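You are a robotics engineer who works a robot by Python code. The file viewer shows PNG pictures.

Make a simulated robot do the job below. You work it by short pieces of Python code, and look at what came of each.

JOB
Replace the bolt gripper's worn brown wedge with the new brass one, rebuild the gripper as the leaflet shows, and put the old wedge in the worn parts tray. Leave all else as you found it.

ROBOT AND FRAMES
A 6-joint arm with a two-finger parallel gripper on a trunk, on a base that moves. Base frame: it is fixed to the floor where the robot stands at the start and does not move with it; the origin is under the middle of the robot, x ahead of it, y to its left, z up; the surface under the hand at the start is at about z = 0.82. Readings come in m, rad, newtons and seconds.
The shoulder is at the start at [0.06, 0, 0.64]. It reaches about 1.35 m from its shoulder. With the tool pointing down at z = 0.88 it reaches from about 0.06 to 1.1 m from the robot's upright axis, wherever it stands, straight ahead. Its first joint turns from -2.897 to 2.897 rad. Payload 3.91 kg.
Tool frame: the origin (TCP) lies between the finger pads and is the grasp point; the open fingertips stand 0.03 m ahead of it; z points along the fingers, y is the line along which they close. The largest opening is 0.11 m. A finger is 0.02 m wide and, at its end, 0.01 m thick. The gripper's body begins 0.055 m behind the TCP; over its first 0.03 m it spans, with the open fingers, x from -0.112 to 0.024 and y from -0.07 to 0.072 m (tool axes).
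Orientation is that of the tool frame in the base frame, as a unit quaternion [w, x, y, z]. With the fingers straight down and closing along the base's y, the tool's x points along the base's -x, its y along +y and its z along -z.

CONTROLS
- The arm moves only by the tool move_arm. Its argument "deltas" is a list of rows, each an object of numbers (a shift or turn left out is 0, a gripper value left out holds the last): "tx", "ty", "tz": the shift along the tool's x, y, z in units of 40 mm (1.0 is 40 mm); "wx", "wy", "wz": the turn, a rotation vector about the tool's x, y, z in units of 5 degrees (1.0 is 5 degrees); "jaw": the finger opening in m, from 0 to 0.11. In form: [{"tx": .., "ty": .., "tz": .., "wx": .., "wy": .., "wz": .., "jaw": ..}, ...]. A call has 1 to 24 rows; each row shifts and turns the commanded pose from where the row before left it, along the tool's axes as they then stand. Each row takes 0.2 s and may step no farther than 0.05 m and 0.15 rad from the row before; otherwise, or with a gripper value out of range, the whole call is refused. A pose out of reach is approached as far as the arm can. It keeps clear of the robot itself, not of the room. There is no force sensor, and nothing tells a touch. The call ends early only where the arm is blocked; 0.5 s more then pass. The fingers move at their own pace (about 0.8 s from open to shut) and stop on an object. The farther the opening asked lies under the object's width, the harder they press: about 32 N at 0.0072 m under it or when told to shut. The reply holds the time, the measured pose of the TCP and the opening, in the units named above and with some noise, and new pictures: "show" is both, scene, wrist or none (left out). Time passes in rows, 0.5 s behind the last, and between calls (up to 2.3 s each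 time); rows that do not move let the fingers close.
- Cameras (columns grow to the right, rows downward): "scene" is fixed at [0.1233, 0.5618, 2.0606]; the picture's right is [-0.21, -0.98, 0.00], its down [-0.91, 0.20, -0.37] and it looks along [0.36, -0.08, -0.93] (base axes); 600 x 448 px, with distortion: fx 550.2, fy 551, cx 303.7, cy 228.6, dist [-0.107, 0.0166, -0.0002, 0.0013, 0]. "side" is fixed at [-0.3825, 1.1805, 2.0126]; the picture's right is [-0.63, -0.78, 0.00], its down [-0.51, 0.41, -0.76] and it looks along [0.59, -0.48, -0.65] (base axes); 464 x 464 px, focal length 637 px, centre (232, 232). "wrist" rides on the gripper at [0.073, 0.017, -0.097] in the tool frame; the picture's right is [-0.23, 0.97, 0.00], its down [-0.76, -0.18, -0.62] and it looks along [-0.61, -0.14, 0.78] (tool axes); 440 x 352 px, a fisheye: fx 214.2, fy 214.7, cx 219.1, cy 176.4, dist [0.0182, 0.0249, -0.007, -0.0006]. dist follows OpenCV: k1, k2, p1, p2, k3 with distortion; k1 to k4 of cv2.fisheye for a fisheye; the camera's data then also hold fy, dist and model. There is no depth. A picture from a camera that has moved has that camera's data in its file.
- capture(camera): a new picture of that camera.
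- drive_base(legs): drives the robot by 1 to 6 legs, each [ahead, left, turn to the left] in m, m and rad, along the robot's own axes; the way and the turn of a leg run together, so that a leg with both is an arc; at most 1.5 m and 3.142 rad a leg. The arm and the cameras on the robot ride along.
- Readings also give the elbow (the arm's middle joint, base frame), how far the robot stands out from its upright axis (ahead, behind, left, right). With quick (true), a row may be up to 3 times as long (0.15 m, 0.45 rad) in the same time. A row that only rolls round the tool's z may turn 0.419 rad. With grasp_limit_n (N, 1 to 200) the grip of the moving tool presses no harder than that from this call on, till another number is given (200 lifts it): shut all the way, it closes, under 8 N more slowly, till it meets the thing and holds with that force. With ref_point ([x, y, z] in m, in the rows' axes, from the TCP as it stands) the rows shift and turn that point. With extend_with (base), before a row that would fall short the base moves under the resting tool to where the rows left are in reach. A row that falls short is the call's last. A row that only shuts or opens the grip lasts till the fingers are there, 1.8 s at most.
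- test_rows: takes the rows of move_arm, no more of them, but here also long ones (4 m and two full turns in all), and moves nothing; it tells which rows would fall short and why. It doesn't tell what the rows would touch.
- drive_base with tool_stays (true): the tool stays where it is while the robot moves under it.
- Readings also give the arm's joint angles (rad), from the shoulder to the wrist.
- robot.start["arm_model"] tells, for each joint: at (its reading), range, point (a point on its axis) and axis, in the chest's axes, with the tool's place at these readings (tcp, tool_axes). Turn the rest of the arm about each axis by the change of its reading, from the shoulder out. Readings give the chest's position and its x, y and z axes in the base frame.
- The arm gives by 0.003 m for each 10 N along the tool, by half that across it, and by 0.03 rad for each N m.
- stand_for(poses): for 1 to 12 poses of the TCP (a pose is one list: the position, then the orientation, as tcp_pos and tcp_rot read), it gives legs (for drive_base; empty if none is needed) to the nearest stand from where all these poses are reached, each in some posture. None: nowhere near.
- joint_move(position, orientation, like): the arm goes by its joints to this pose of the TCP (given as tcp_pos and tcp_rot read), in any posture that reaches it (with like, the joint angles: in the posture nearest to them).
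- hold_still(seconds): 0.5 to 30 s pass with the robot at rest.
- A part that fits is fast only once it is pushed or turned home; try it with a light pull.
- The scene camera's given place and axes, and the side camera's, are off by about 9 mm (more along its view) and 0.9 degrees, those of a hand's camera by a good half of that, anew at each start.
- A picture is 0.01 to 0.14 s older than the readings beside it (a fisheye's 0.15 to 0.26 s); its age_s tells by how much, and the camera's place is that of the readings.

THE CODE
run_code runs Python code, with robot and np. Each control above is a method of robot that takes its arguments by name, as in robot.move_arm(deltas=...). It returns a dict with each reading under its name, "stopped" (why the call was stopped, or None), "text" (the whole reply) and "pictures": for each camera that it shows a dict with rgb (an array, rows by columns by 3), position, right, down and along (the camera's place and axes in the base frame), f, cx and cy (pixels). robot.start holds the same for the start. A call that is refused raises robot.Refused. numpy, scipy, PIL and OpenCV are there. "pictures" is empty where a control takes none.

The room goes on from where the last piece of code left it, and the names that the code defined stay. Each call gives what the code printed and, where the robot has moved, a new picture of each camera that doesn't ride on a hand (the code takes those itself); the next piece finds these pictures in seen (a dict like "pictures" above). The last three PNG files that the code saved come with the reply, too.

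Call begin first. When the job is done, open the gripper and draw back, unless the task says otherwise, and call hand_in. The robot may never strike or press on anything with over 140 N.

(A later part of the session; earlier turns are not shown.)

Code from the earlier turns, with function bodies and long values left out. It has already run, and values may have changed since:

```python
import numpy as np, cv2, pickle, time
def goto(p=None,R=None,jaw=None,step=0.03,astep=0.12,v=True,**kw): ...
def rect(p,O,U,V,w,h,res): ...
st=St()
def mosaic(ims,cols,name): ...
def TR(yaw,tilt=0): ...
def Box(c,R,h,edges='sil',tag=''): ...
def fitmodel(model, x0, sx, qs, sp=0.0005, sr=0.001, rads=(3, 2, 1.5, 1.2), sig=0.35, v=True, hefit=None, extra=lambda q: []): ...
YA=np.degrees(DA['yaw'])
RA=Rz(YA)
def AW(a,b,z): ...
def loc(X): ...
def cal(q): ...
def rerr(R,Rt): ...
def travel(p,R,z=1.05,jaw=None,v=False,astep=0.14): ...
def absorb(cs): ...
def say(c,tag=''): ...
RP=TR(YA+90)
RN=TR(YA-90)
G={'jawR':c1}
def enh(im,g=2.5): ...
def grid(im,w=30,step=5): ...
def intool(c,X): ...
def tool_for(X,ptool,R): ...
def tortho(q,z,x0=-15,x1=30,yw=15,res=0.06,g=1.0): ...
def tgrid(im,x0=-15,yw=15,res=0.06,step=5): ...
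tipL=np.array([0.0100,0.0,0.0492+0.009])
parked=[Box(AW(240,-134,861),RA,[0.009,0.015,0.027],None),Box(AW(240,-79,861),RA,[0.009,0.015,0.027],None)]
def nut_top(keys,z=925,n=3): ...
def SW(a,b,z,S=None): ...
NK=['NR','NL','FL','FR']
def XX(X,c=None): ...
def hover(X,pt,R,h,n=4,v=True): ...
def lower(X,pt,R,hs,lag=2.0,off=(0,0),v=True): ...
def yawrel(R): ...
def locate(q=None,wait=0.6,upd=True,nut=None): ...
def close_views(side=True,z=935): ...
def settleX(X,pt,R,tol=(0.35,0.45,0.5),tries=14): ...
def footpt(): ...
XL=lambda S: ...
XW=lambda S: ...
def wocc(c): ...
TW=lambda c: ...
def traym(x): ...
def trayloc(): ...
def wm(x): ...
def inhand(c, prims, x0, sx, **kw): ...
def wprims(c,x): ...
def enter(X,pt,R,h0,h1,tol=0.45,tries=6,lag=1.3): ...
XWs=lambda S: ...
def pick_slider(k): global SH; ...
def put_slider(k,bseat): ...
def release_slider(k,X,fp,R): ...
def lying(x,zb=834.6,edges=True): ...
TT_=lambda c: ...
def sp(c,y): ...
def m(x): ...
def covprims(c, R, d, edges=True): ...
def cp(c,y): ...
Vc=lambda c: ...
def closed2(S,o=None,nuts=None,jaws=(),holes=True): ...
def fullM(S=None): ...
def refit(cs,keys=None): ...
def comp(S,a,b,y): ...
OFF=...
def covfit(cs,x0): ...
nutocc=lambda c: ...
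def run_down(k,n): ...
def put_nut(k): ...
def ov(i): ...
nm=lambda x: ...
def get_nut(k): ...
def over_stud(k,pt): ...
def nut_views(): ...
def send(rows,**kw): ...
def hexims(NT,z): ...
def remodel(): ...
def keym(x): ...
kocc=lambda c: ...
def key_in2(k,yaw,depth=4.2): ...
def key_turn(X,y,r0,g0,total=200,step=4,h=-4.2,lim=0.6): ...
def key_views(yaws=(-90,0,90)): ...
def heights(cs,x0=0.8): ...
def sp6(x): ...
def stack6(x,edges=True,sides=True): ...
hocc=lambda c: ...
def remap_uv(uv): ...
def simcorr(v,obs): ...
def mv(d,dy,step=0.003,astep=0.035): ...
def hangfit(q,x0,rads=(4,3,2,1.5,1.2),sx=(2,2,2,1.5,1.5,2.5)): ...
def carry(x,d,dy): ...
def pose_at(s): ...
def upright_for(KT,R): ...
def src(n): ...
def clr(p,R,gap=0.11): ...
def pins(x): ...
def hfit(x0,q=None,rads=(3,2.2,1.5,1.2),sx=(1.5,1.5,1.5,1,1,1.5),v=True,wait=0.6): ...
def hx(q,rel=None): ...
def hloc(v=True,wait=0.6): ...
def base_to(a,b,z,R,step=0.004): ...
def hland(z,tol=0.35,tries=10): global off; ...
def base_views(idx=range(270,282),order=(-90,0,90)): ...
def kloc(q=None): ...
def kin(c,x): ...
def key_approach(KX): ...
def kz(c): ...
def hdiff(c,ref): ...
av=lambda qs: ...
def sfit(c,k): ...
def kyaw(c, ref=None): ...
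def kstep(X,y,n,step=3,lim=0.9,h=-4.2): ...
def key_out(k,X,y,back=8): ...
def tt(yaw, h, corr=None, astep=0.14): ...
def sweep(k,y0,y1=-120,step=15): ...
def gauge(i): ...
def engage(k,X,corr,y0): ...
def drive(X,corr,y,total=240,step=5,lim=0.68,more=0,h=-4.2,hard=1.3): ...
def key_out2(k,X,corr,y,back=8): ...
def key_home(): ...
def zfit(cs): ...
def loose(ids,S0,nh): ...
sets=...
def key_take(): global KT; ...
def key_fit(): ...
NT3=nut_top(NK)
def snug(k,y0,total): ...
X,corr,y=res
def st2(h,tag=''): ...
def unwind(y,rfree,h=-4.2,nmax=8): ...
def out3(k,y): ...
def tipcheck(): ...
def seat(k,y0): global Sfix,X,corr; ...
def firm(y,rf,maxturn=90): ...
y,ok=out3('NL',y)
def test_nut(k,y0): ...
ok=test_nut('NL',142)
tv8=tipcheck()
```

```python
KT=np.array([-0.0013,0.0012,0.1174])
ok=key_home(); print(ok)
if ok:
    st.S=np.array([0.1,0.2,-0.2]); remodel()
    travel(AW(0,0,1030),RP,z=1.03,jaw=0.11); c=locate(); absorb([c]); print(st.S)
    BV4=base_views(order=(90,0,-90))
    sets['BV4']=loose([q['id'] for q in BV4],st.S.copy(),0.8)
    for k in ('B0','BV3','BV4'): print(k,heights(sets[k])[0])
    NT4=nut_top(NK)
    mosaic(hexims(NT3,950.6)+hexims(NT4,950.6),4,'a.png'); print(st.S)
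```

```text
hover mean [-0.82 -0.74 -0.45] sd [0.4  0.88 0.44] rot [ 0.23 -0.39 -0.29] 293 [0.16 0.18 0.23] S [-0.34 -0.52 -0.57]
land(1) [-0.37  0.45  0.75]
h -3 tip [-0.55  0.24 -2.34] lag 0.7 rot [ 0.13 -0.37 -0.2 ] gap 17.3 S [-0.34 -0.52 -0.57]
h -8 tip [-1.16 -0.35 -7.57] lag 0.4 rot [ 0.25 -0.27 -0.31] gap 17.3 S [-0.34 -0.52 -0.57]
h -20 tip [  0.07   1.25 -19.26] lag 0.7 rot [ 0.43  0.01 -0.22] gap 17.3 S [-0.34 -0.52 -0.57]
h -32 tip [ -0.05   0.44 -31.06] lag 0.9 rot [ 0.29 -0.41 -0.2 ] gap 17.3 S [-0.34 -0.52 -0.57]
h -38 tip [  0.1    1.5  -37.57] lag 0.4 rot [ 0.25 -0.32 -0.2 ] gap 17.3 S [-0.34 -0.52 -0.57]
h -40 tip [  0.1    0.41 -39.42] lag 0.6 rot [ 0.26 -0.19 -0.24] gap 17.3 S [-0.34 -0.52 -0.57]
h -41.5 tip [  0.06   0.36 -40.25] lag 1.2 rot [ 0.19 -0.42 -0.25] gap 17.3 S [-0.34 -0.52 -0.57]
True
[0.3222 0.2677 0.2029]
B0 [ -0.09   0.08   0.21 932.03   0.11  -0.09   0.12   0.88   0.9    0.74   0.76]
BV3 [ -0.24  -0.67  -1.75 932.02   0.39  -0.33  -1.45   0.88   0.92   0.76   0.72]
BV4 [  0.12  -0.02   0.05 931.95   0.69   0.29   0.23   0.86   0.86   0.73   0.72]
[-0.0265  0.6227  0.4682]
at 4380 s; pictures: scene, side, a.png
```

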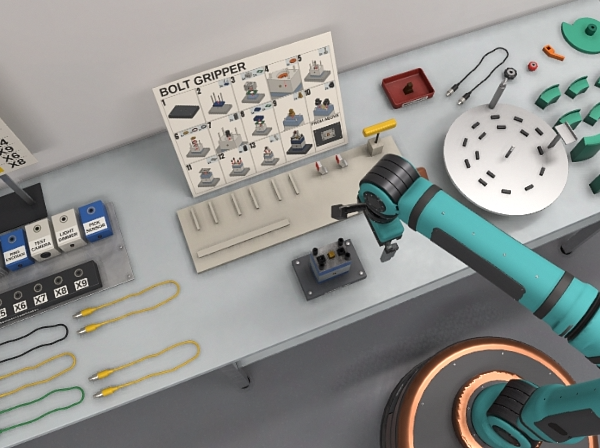

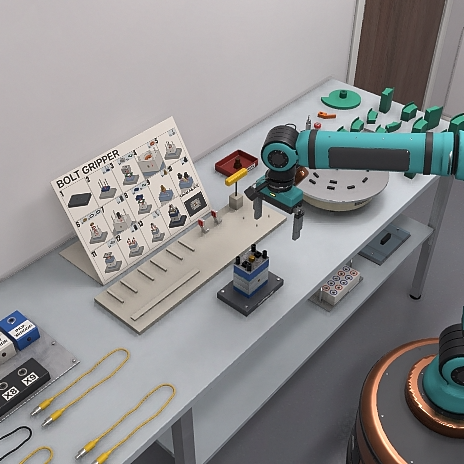

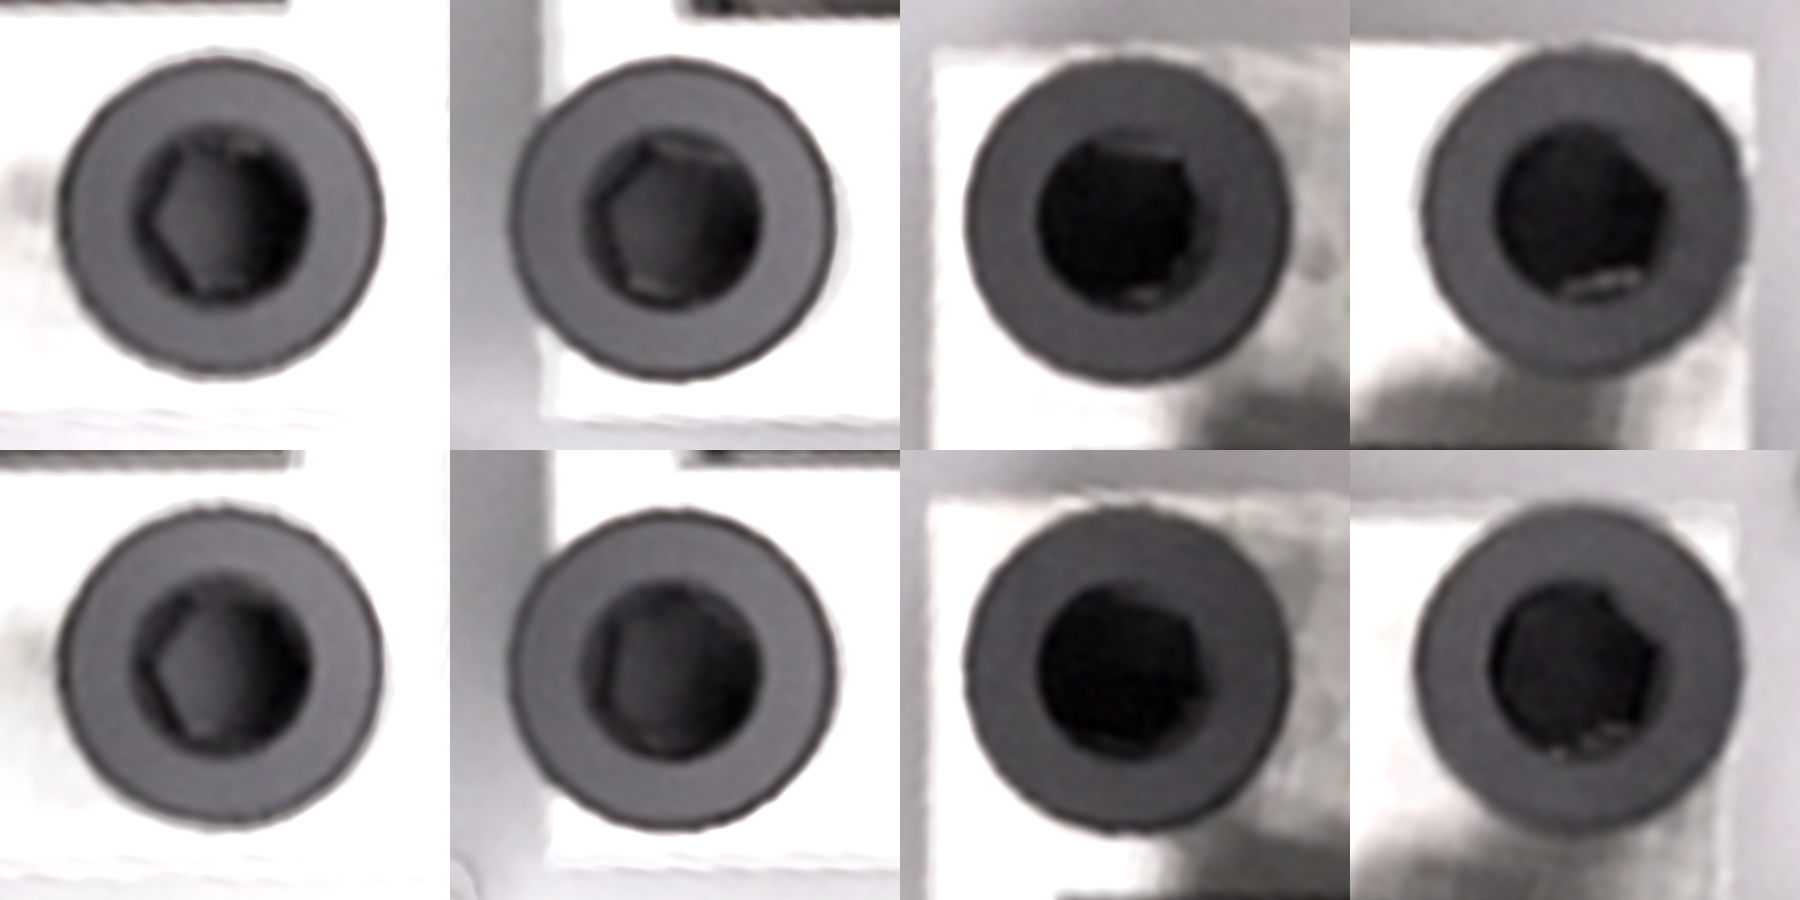

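```python
st.nh.update(NR=0.86,NL=0.86,FL=0.73,FR=0.72); st.S=np.array([0.6,0.3,0.2]); remodel()
CV6=close_views(side=False)
f=refit(CV6+sets['BV4'])
for k in ('jawR','jawR_park','jawR_park2','jawL','jawL_park'):
    q=G[k]; print(k,q['id'],loc(q['tp']),loc(q['cmd'][0]),round(yawrel(q['tR']),2),q['gap'],q.get('S'))
print(tipL,parked)
mosaic([cv2.resize(G[k]['rgb'][60:260,120:320],(500,500),interpolation=cv2.INTER_CUBIC) for k in ('jawR','jawR_park','jawR_park2','jawL','jawL_park')],3,'a.png')
```

```text
n 15993 mad px 0.14
[0.68 0.25 0.24] {'ca': -0.5, 'cb': -0.48, 'cy': -0.29, 'ba': -0.34, 'bb': -0.29, 'by': -0.43, 'cz': 931.98, 'Ra': -0.71, 'Rb': -24.31, 'La': -0.57, 'Lb': 21.88, 'Wa': -0.43, 'Wb': -0.95, 'bz': 938.37}
jawR 190 [ -0.34 -13.79 987.65] [  0. -14. 988.] 90.11 0.0157 None
jawR_park 214 [ 239.34 -130.81  884.06] [ 239.91 -129.79  881.55] 90.2 0.0157 None
jawR_park2 215 [ 239.09 -131.29  884.1 ] [ 239.34 -130.81  883.56] 90.31 0.0157 None
jawL 236 [ -0.29  12.72 987.42] [ -0.  14. 988.] -89.69 0.0157 None
jawL_park 268 [239.4  -75.01 883.73] [239.95 -75.05 882.6 ] 90.14 0.0157 None
[0.01   0.     0.0582] [{'t': 'box', 'c': array([0.7397, 0.3191, 0.861 ]), 'R': array([[ 0.9865, -0.1639,  0.    ],
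       [ 0.1639,  0.9865,  0.    ],
       [ 0.    ,  0.    ,  1.    ]]), 'h': array([0.009, 0.015, 0.027]), 'edges': None, 'tag': ''}, {'t': 'box', 'c': array([0.7306, 0.3733, 0.861 ]), 'R': array([[ 0.9865, -0.1639,  0.    ],
       [ 0.1639,  0.9865,  0.    ],
       [ 0.    ,  0.    ,  1.    ]]), 'h': array([0.009, 0.015, 0.027]), 'edges': None, 'tag': ''}]
at 4406 s; pictures: scene, side, a.png
```

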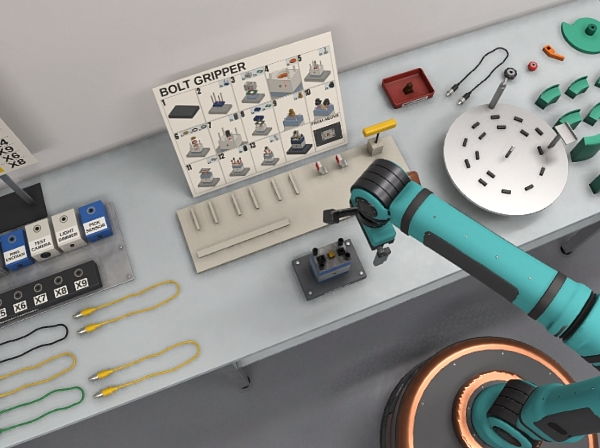

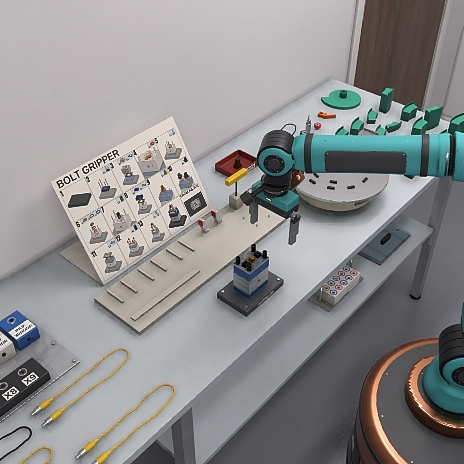

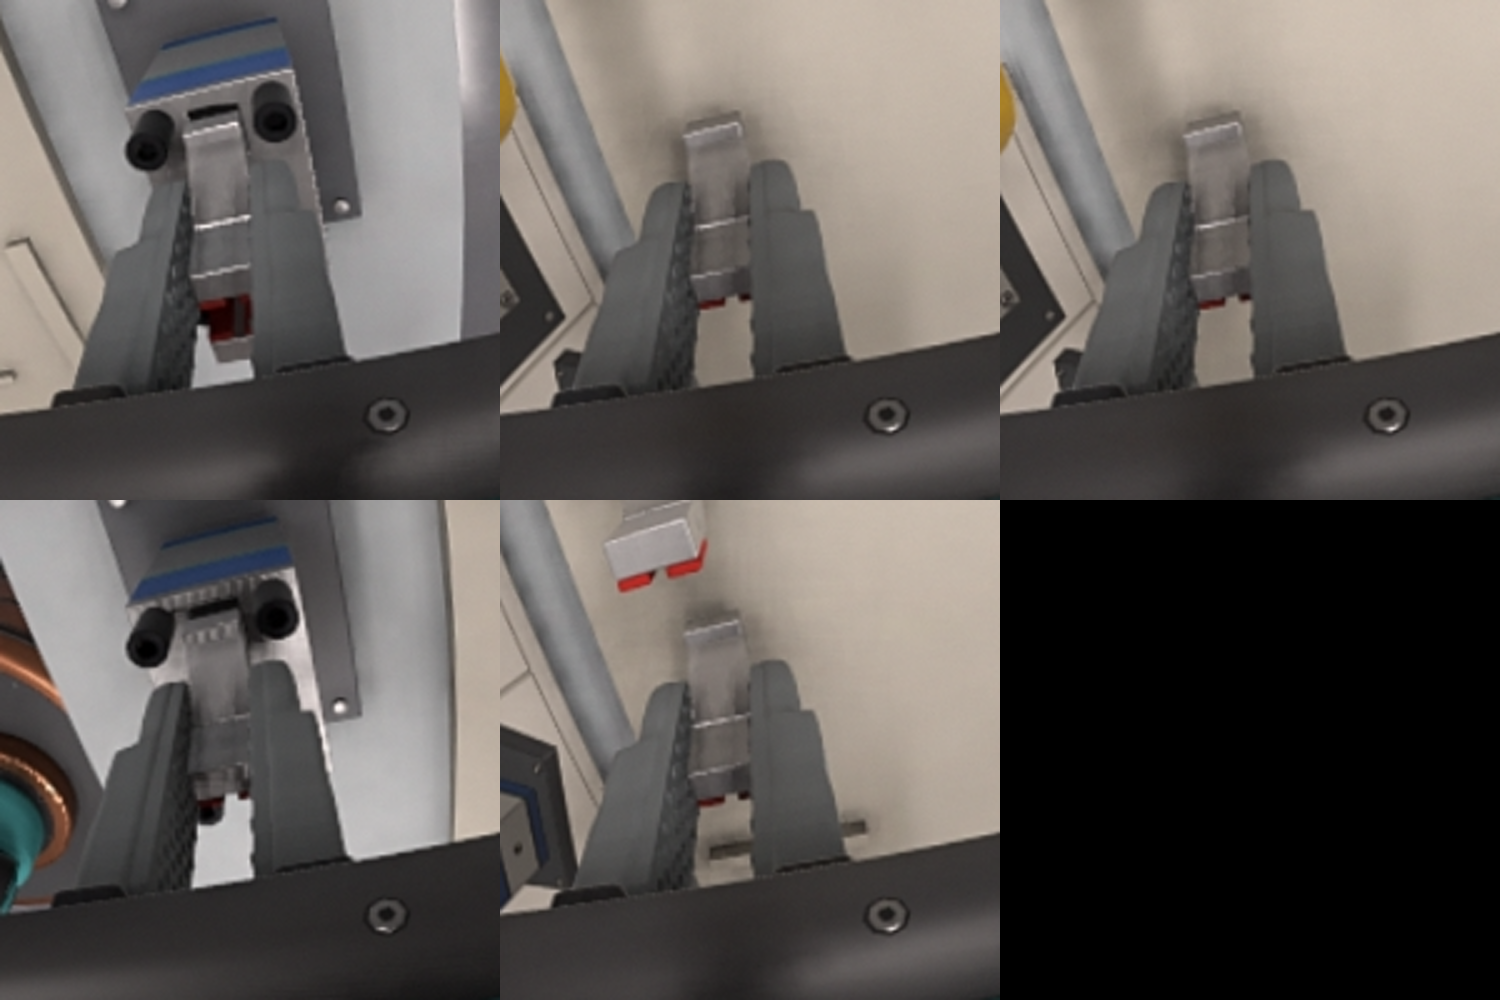

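```python
HL=AW(239.88,-85.10,834.6); HR=AW(239.88,-140.08,834.6); PJ=np.array([0.0099,0.0003,0.0493])
travel(tool_for(HL,PJ,RP)+[0,0,0.06],RP,z=1.02,jaw=0.03); send([{'jaw':0.03}]); c=locate(); say(c); absorb([c])
goto(tool_for(HL,PJ,RP)+[0,0,0.04],RP,v=False); c=locate(); say(c); c_a=c
def bortho(c,a,b,z,w=40,res=0.06,g=1.2): return grid(enh(rect(c,AW(a+w/2,b+w/2,z),-RA[:,1],-RA[:,0],w/1000,w/1000,res/1000),g),w,5)
mosaic([cv2.resize(c['rgb'][20:280,100:360],(666,666),interpolation=cv2.INTER_CUBIC),cv2.resize(bortho(c,239.9,-75,886),(666,666)),cv2.resize(bortho(c,239.9,-130,886),(666,666))],3,'a.png')
```

```text
tcp [239.67 -76.9  944.53] cmd [240.18 -75.2  943.9 ] rot [-0.34 -0.01 -0.26] yaw 89.74 gap 29.4 (278, 0.1)
 tcp [241.68 -75.61 924.75] cmd [240.18 -75.2  923.9 ] rot [ 0.07 -0.05  0.2 ] yaw 90.20 gap 29.4 (214, 0.09)
at 4415 s; pictures: scene, side, a.png
```

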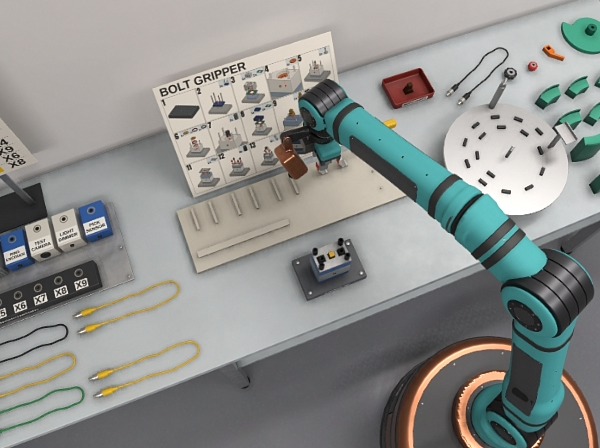

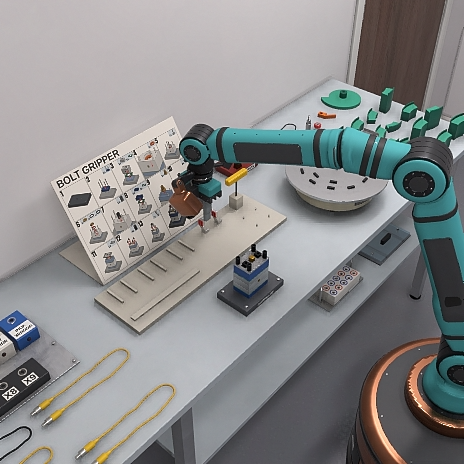

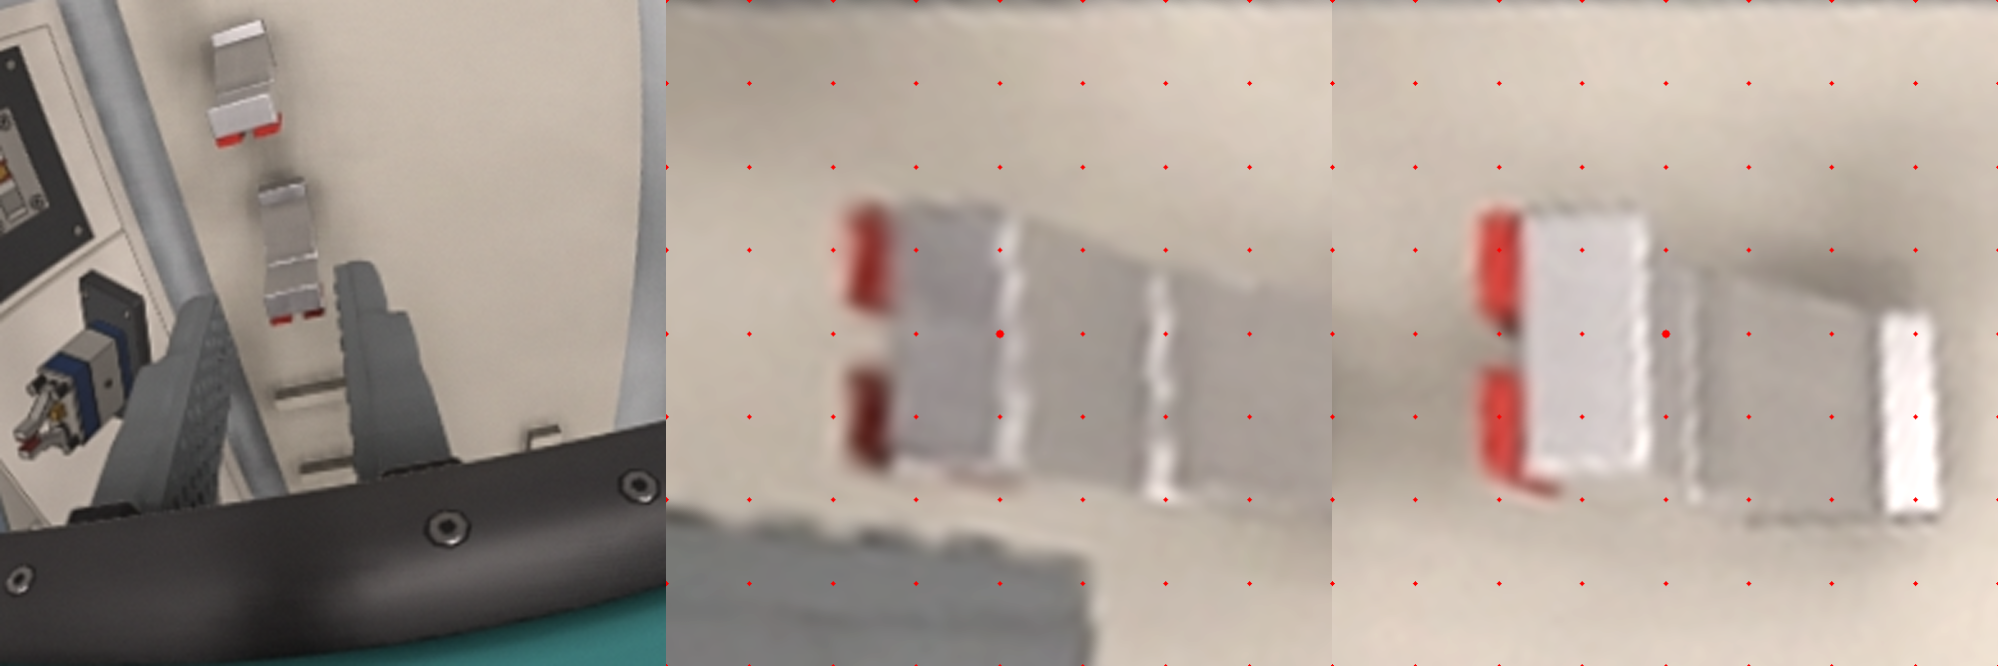

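```python
absorb([c])
P=tool_for(HL,PJ,RP)
for h in (25,12,4):
    goto(P+[0,0,h/1000],RP,v=False,step=0.008); c=locate(); print(h,(intool(c,HL)*1000).round(2))
c=settleX(HL,PJ,RP,tol=(0.3,0.3,0.5)); print((intool(c,HL)*1000).round(2)); c_open=c
send([{'jaw':0.0}],grasp_limit_n=200)
jocc=lambda c:[Box(c['tp']+c['tR']@[0.004,0,0.028],c['tR'],[0.017,0.009,0.033],None)]
parked_all=list(parked); st.extra=jocc
cs=[locate() for i in range(3)]
for q in cs: print((intool(q,HL)*1000).round(2),q['gap'],np.round(RA.T@rerr(q['tR'],RP),2))
c=cs[-1]; G['jL2']=c
def jim(q,z=39.5): return tgrid(tortho(q,z,g=1.2))
mosaic([jim(G['jawL']),jim(G['jawL_park']),jim(c)],3,'a.png'); mosaic([jim(G['jawL'],-2),jim(G['jawL_park'],-2),jim(c,-2)],3,'b.png')
```

```text
25 [ 9.92 -0.47 73.42]
12 [10.08 -0.02 61.09]
4 [ 9.71 -0.39 52.84]
settle(14) [-0.15  1.79  0.03] rot [ 0.02 -0.16 -0.26] S [0.68 0.25 0.24]
[11.69  0.15 49.33]
[11.92  0.43 49.34] 0.0157 [-0.06 -0.13 -0.27]
[11.95  0.41 49.33] 0.0157 [-0.07 -0.12 -0.26]
[11.95  0.4  49.33] 0.0157 [-0.07 -0.12 -0.26]
at 4440 s; pictures: scene, side, a.png, b.png
```

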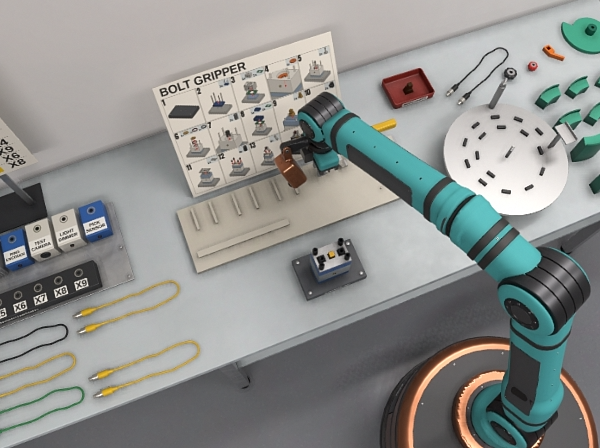

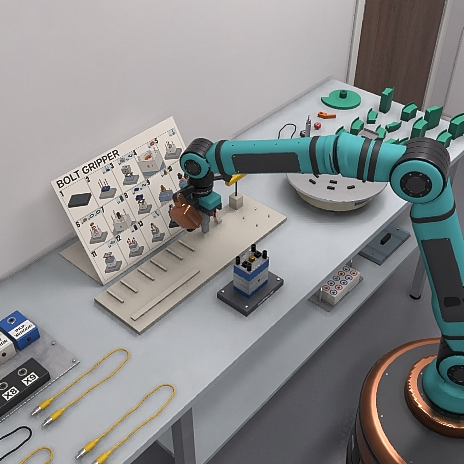

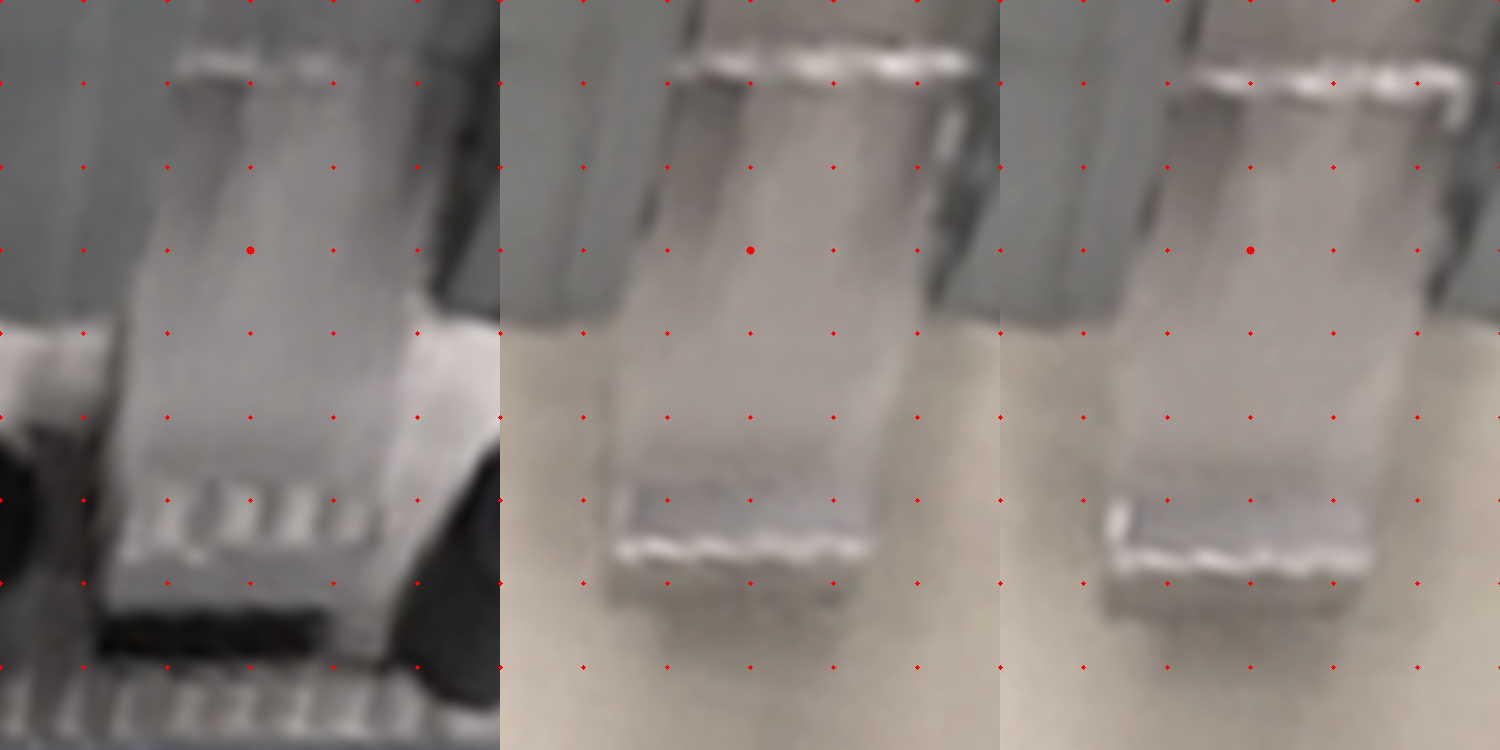

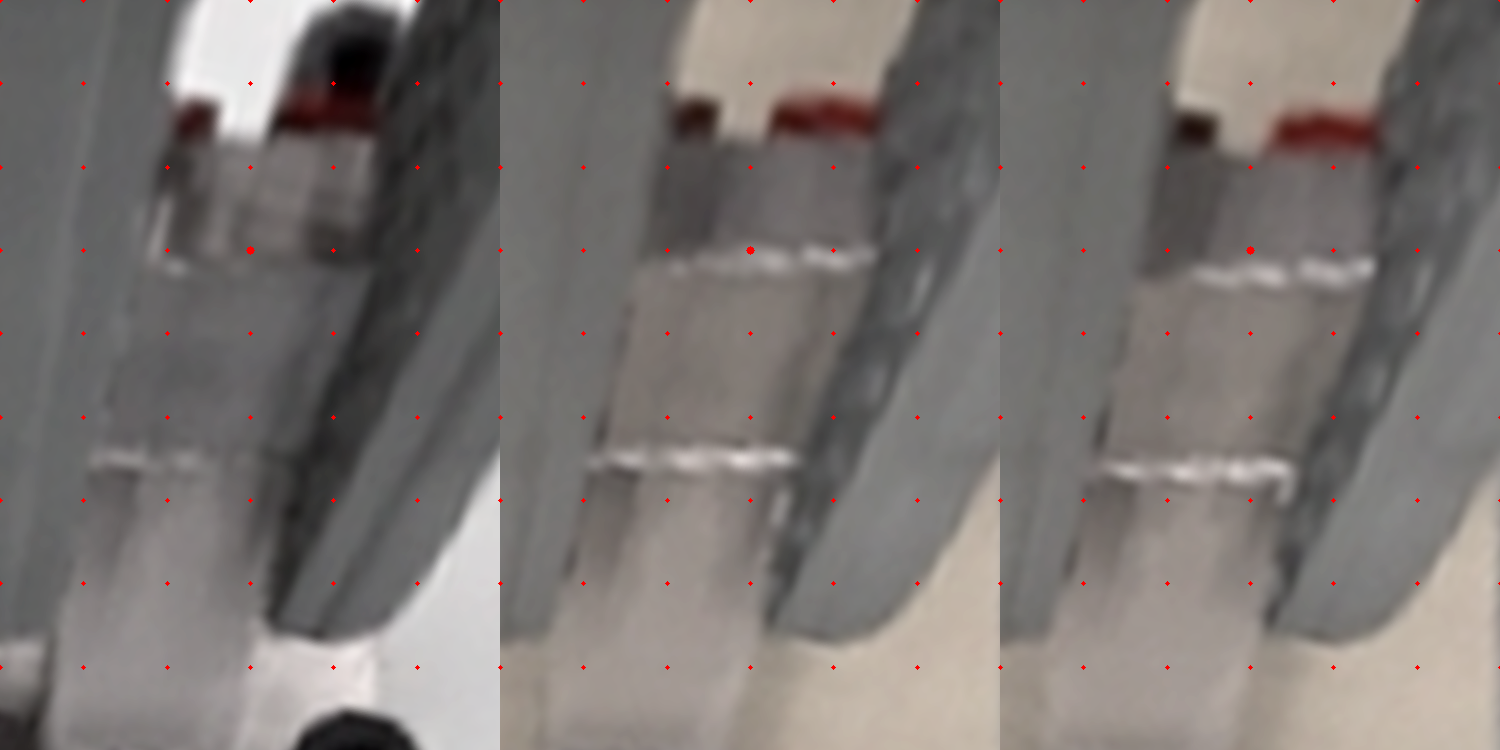

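```python
def jshift(c,ref):
    out=[]
    for z,(r0,r1) in ((39.5,(520,600)),(-2,(90,300))):
        a=[cv2.cvtColor(tortho(q,z),cv2.COLOR_RGB2GRAY).astype(np.float32) for q in (ref,c)]
        cols=(150,340) if z>0 else (200,350)
        pa=np.gradient(a[0][:,cols[0]:cols[1]].mean(1)); pb=np.gradient(a[1][:,cols[0]:cols[1]].mean(1))
        sc=[np.corrcoef(pa[r0:r1],pb[r0+d:r1+d])[0,1] for d in range(-60,61)]; i=int(np.argmax(sc)); out+=[round((i-60)*0.06,2),round(float(sc[i]),2)]
    return out
print(jshift(c,G['jawL_park']))
P0=st.p.copy()
for h in (2,5,1,5,1,5,1,6,1,6):
    goto(P0+[0,0,h/1000],RP,v=False,step=0.004); c=locate(); print(h,loc(c['tp']),c['gap'],jshift(c,G['jL2']))
parked[:]=[parked_all[0]]; remodel()
for h in (10,16,24):
    goto(P0+[0,0,h/1000],RP,v=False,step=0.004); c=locate(); print(h,loc(c['tp']),c['gap'],jshift(c,G['jL2']))
mosaic([jim(G['jL2']),jim(c),jim(G['jL2'],-2),jim(c,-2)],4,'a.png')
```

```text
[0.78, 0.99, 0.84, 0.99]
2 [240.95 -73.63 885.13] 0.0157 [0.0, 1.0, 0.0, 0.99]
5 [240.88 -73.63 888.43] 0.0157 [0.0, 1.0, 0.0, 0.99]
1 [240.16 -73.98 885.27] 0.0157 [0.0, 1.0, 0.0, 1.0]
5 [240.05 -74.6  888.18] 0.0157 [0.0, 1.0, 0.0, 1.0]
1 [240.72 -74.46 884.55] 0.0157 [0.0, 1.0, 0.0, 1.0]
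5 [240.73 -73.72 888.21] 0.0157 [0.0, 1.0, 0.0, 1.0]
1 [240.75 -74.85 885.73] 0.0157 [0.0, 1.0, 0.0, 1.0]
6 [240.98 -74.05 889.49] 0.0157 [0.0, 1.0, 0.06, 0.98]
1 [241.04 -73.74 885.7 ] 0.0157 [0.0, 1.0, 0.0, 0.98]
6 [241.27 -73.76 890.37] 0.0157 [0.0, 0.99, 0.0, 1.0]
10 [241.82 -74.14 894.27] 0.0157 [0.06, 0.99, 0.06, 0.99]
16 [241.32 -74.32 898.92] 0.0157 [0.06, 0.98, 0.0, 0.99]
24 [242.37 -75.61 907.6 ] 0.0157 [0.06, 0.96, 0.06, 0.98]
at 4457 s; pictures: scene, side, a.png
```

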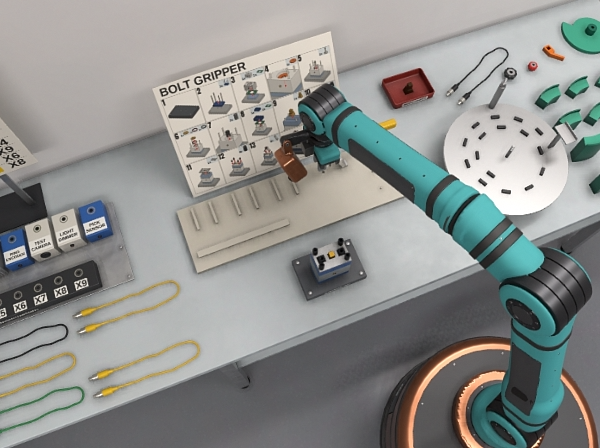

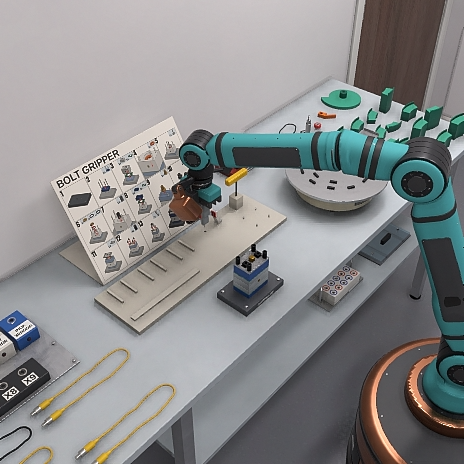

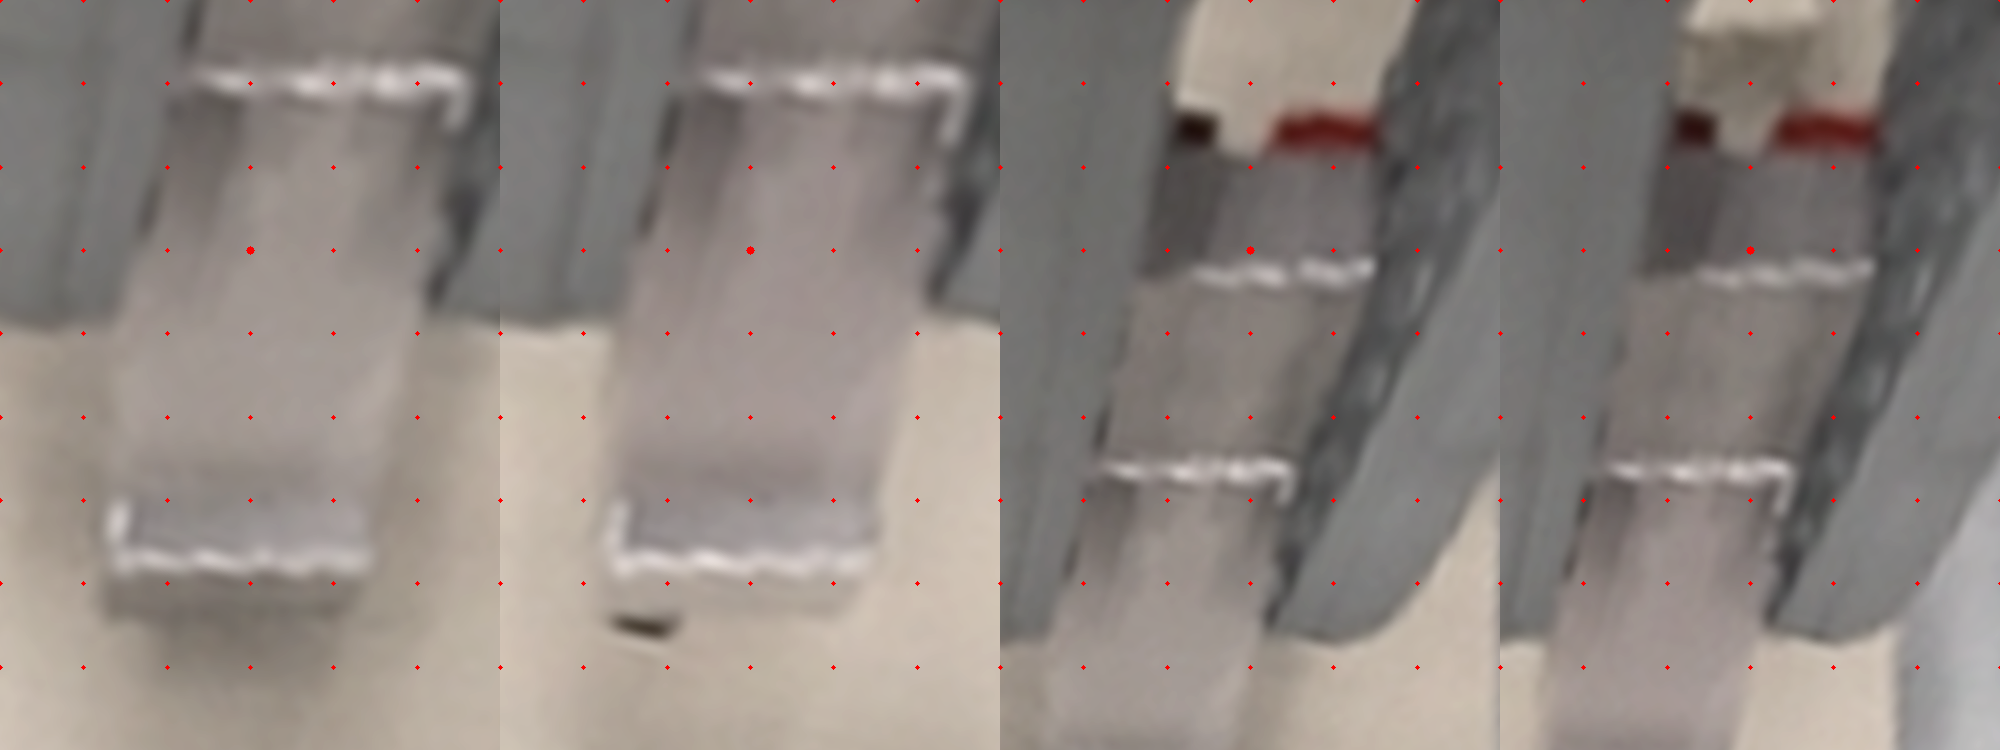

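```python
jaws0=list(st.jaws)
for k,p_,J in (('jawL','L',[1]),('jawR','R',[1,-1])):
    st.jaws=J; q=cal(st.pics[G[k]['id']])
    for it in range(2):
        f=fitmodel(fullM,np.array([0,-0.1,0.1]),np.array([0.5,0.5,1.5]),[q],v=False,rads=(3,2.2,1.5,1.2),sp=0.002,extra=jocc); q=f['cams'][0]
    S=f['x']; hb={'L':(-0.48,22.49),'R':(-0.59,-23.55)}[p_]
    print(k,S.round(2),(intool(q,SW(hb[0],hb[1],938.4,S))*1000).round(2),np.round(RA.T@rerr(q['tR'],RN if p_=='L' else RP),2))
st.jaws=jaws0; remodel()
PT=np.array([0.01055,0.0003,0.0583])
XL=lambda S:SW(OFF['La'],OFF['Lb'],938.4,S)
RL=TR(YA-90+st.S[2])
goto(AW(190,-70,925),RP,v=False,step=0.015)
travel(AW(110,-30,1030),RP,z=0.925)
travel(tool_for(XX(XL),PT,RL)+[0,0,0.03],RL,z=1.03); c=locate(); say(c); print(jshift(c,G['jL2']))
c=hover(XL,PT,RL,6,3)
mosaic([cv2.resize(q['rgb'][60:260,120:320],(700,700),interpolation=cv2.INTER_CUBIC) for q in (G['jawL'],c)],2,'a.png')
```

```text
jawL [ 0.55  0.26 -0.1 ] [ 9.81 -0.18 49.55] [ 0.05 -0.08  0.27]
jawR [ 0.43 -0.02  0.14] [ 9.7   0.1  49.98] [0.27 0.11 0.18]
 tcp [   0.91   14.03 1027.17] cmd [  -0.23   11.58 1026.7 ] rot [ 0.03 -0.04  0.09] yaw -89.67 gap 15.7 (902, 0.14)
[-1.26, 0.81, 0.18, 0.55]
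hover mean [-0.76  0.68  0.57] sd [0.13 0.35 0.25] rot [-0.04  0.08  0.2 ] 821 [0.12 0.19 0.16] S [0.8  0.48 0.14]
at 4472 s; pictures: scene, side, a.png
```

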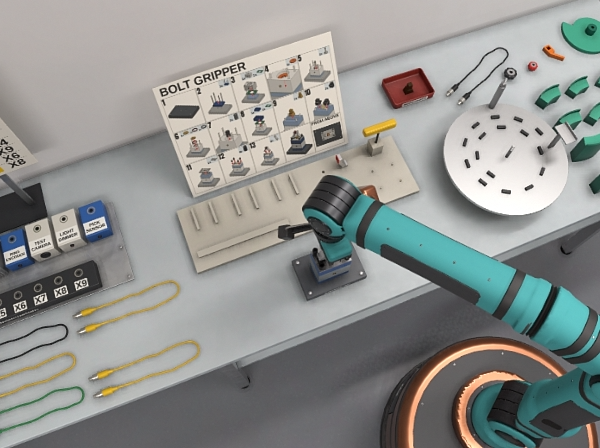

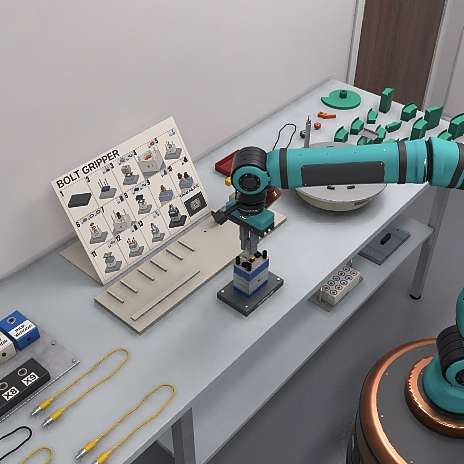

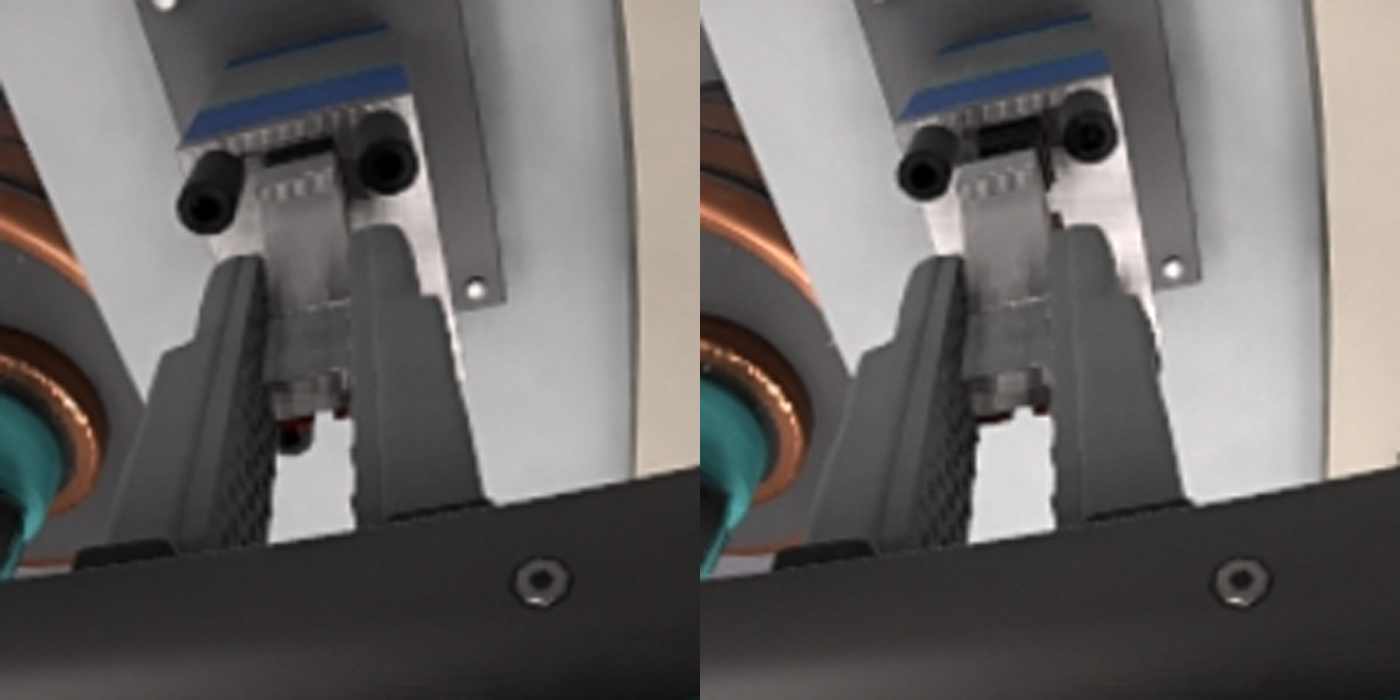

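```python
print(jshift(c,G['jawL']))
PT=np.array([0.01045,0.0003,0.0583])
c,ok=enter(XL,PT,RL,1.4,-2.2,tol=0.35,tries=3,lag=1.4); print(ok)
if ok: c,ok=lower(XL,PT,RL,[-4,-6,-7.5,-9],lag=2.0)
print(jshift(c,G['jawL']))
mosaic([jim(G['jawL']),jim(c)],2,'a.png')
```

```text
[0.54, 0.78, 0.78, 0.88]
land(1) [ 0.1  -0.31  0.03]
h -2.2 tip [ 0.53 -0.2  -2.11] lag 0.1 rot [0.01 0.06 0.27] gap 15.7 S [0.69 0.17 0.17]
True
h -4 tip [ 0.97  0.02 -4.47] lag -0.5 rot [-0.07  0.05  0.26] gap 15.7 S [0.71 0.31 0.2 ]
h -6 tip [ 0.42 -0.15 -6.72] lag -0.7 rot [-0.06  0.02  0.22] gap 15.7 S [0.69 0.43 0.21]
h -7.5 tip [ 0.27  0.14 -8.1 ] lag -0.6 rot [0.   0.07 0.19] gap 15.7 S [0.65 0.43 0.07]
h -9 tip [ 0.7  -0.14 -8.73] lag 0.3 rot [0.07 0.12 0.26] gap 15.7 S [0.66 0.26 0.27]
[0.72, 0.97, 0.72, 0.82]
at 4480 s; pictures: scene, side, a.png
```

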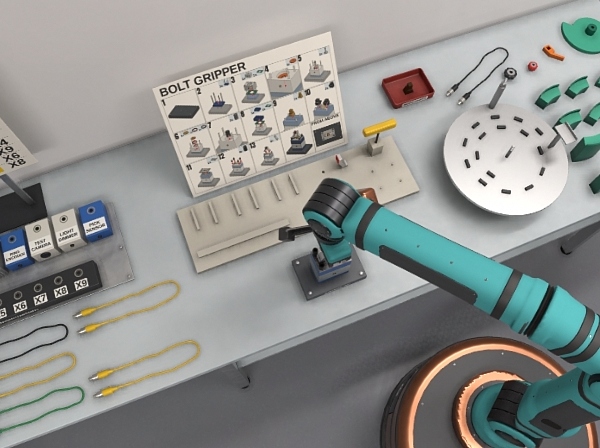

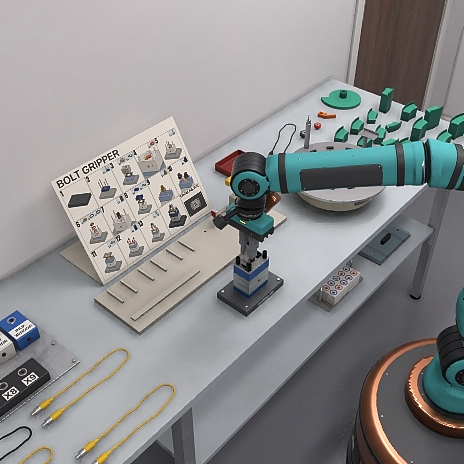

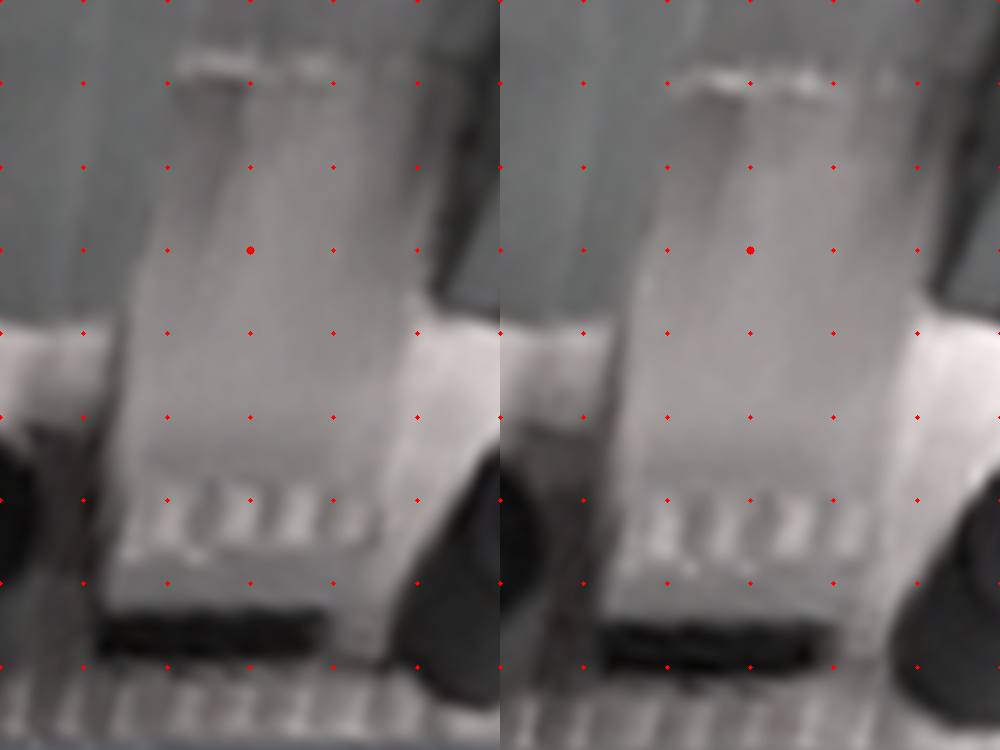

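```python
c,ok=lower(XL,PT,RL,[-11,-13,-15],lag=7.0)
c,ok=lower(XL,PT,RL,[-12,-9,-7.8,-6.8,-9],lag=9.0)
print(jshift(c,G['jawL']))
```

```text
h -11 tip [ 0.63 -0.24 -8.7 ] lag 2.3 rot [ 0.22 -0.05  0.18] gap 15.7 S [0.7  0.51 0.21]
h -13 tip [ 0.53 -0.39 -8.66] lag 4.3 rot [ 0.42 -0.15  0.16] gap 15.7 S [0.67 0.48 0.27]
h -15 tip [ 0.39 -0.68 -8.76] lag 6.2 rot [ 0.42 -0.17  0.16] gap 15.7 S [0.66 0.46 0.19]
h -12 tip [ 0.23 -0.88 -8.74] lag 3.3 rot [ 0.36 -0.13  0.18] gap 15.7 S [0.66 0.45 0.08]
h -9 tip [-0.09 -1.27 -8.66] lag 0.3 rot [ 0.05 -0.04  0.21] gap 15.7 S [0.62 0.57 0.12]
h -7.8 tip [-0.17 -0.93 -8.53] lag -0.7 rot [-0.04 -0.01  0.22] gap 15.7 S [0.61 0.45 0.17]
h -6.8 tip [-0.16 -0.96 -8.54] lag -1.7 rot [-0.13 -0.05  0.24] gap 15.7 S [0.57 0.33 0.3 ]
h -9 tip [ 0.84 -0.04 -8.74] lag 0.3 rot [-0.04  0.09  0.26] gap 15.7 S [0.7  0.2  0.25]
[0.78, 0.92, 0.72, 0.87]
at 4489 s; pictures: scene, side
```

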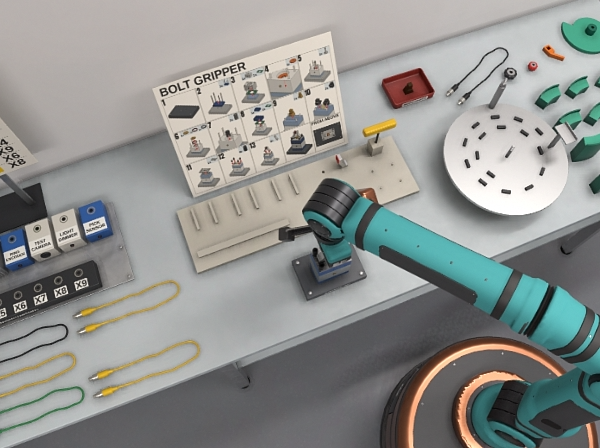

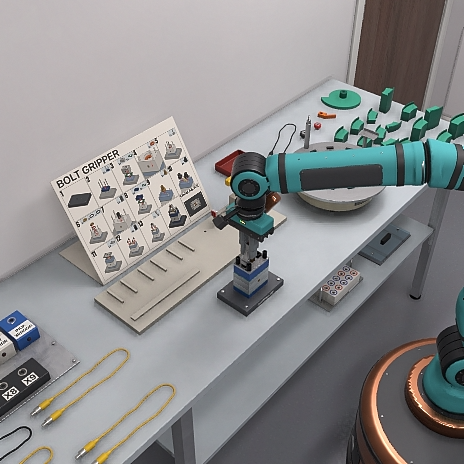

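```python
c,ok=lower(XL,PT,RL,[-12.5,-9.3],lag=7.0)
send([{'jaw':0.02}]); send([{'jaw':0.03}]); st.extra=lambda c:[]; st.jaws=[1]; remodel()
c=locate(); c_rel=c
goto(st.p+[0,0,0.05],v=False,step=0.012); c=locate(); say(c)
travel(tool_for(HR,PJ,RP)+[0,0,0.075],RP,z=1.04,jaw=0.03); c=locate(); say(c); absorb([c])
JV=[]
for d in ((0,0,40),(0,45,40),(0,62,25)):
    goto(tool_for(HR,PJ,RP)+RA@np.array(d)/1000,RP,v=False); c=locate(); say(c); JV.append(c)
mosaic([cv2.resize(bortho(q,239.9,-130,886),(600,600)) for q in JV],3,'a.png')
mosaic([cv2.resize(c_rel['rgb'],(880,704))],1,'b.png')
```

```text
h -12.5 tip [ 0.73 -0.24 -8.79] lag 3.7 rot [ 0.37 -0.12  0.25] gap 15.7 S [0.75 0.06 0.34]
h -9.3 tip [ 0.65 -0.13 -8.65] lag 0.7 rot [0.01 0.03 0.24] gap 15.7 S [0.81 0.2  0.27]
 tcp [   2.26    9.99 1036.34] cmd [  -0.17   12.11 1037.4 ] rot [-0.04  0.05  0.23] yaw -89.53 gap 29.6 (997, 0.14)
 tcp [ 240.44 -130.98  956.95] cmd [ 240.18 -130.18  958.9 ] rot [-0.16  0.2  -0.02] yaw 89.98 gap 29.6 (314, 0.12)
 tcp [ 241.08 -131.24  924.27] cmd [ 240.18 -130.18  923.9 ] rot [ 0.14 -0.36  0.42] yaw 90.42 gap 29.6 (218, 0.1)
 tcp [238.51 -83.28 925.91] cmd [240.18 -85.18 923.9 ] rot [ 0.07 -0.45  0.47] yaw 90.47 gap 29.6 (230, 0.08)
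 tcp [239.86 -67.62 910.3 ] cmd [240.18 -68.18 908.9 ] rot [ 0.14 -0.4   0.48] yaw 90.48 gap 29.6 (213, 0.09)
at 4507 s; pictures: scene, side, a.png, b.png
```

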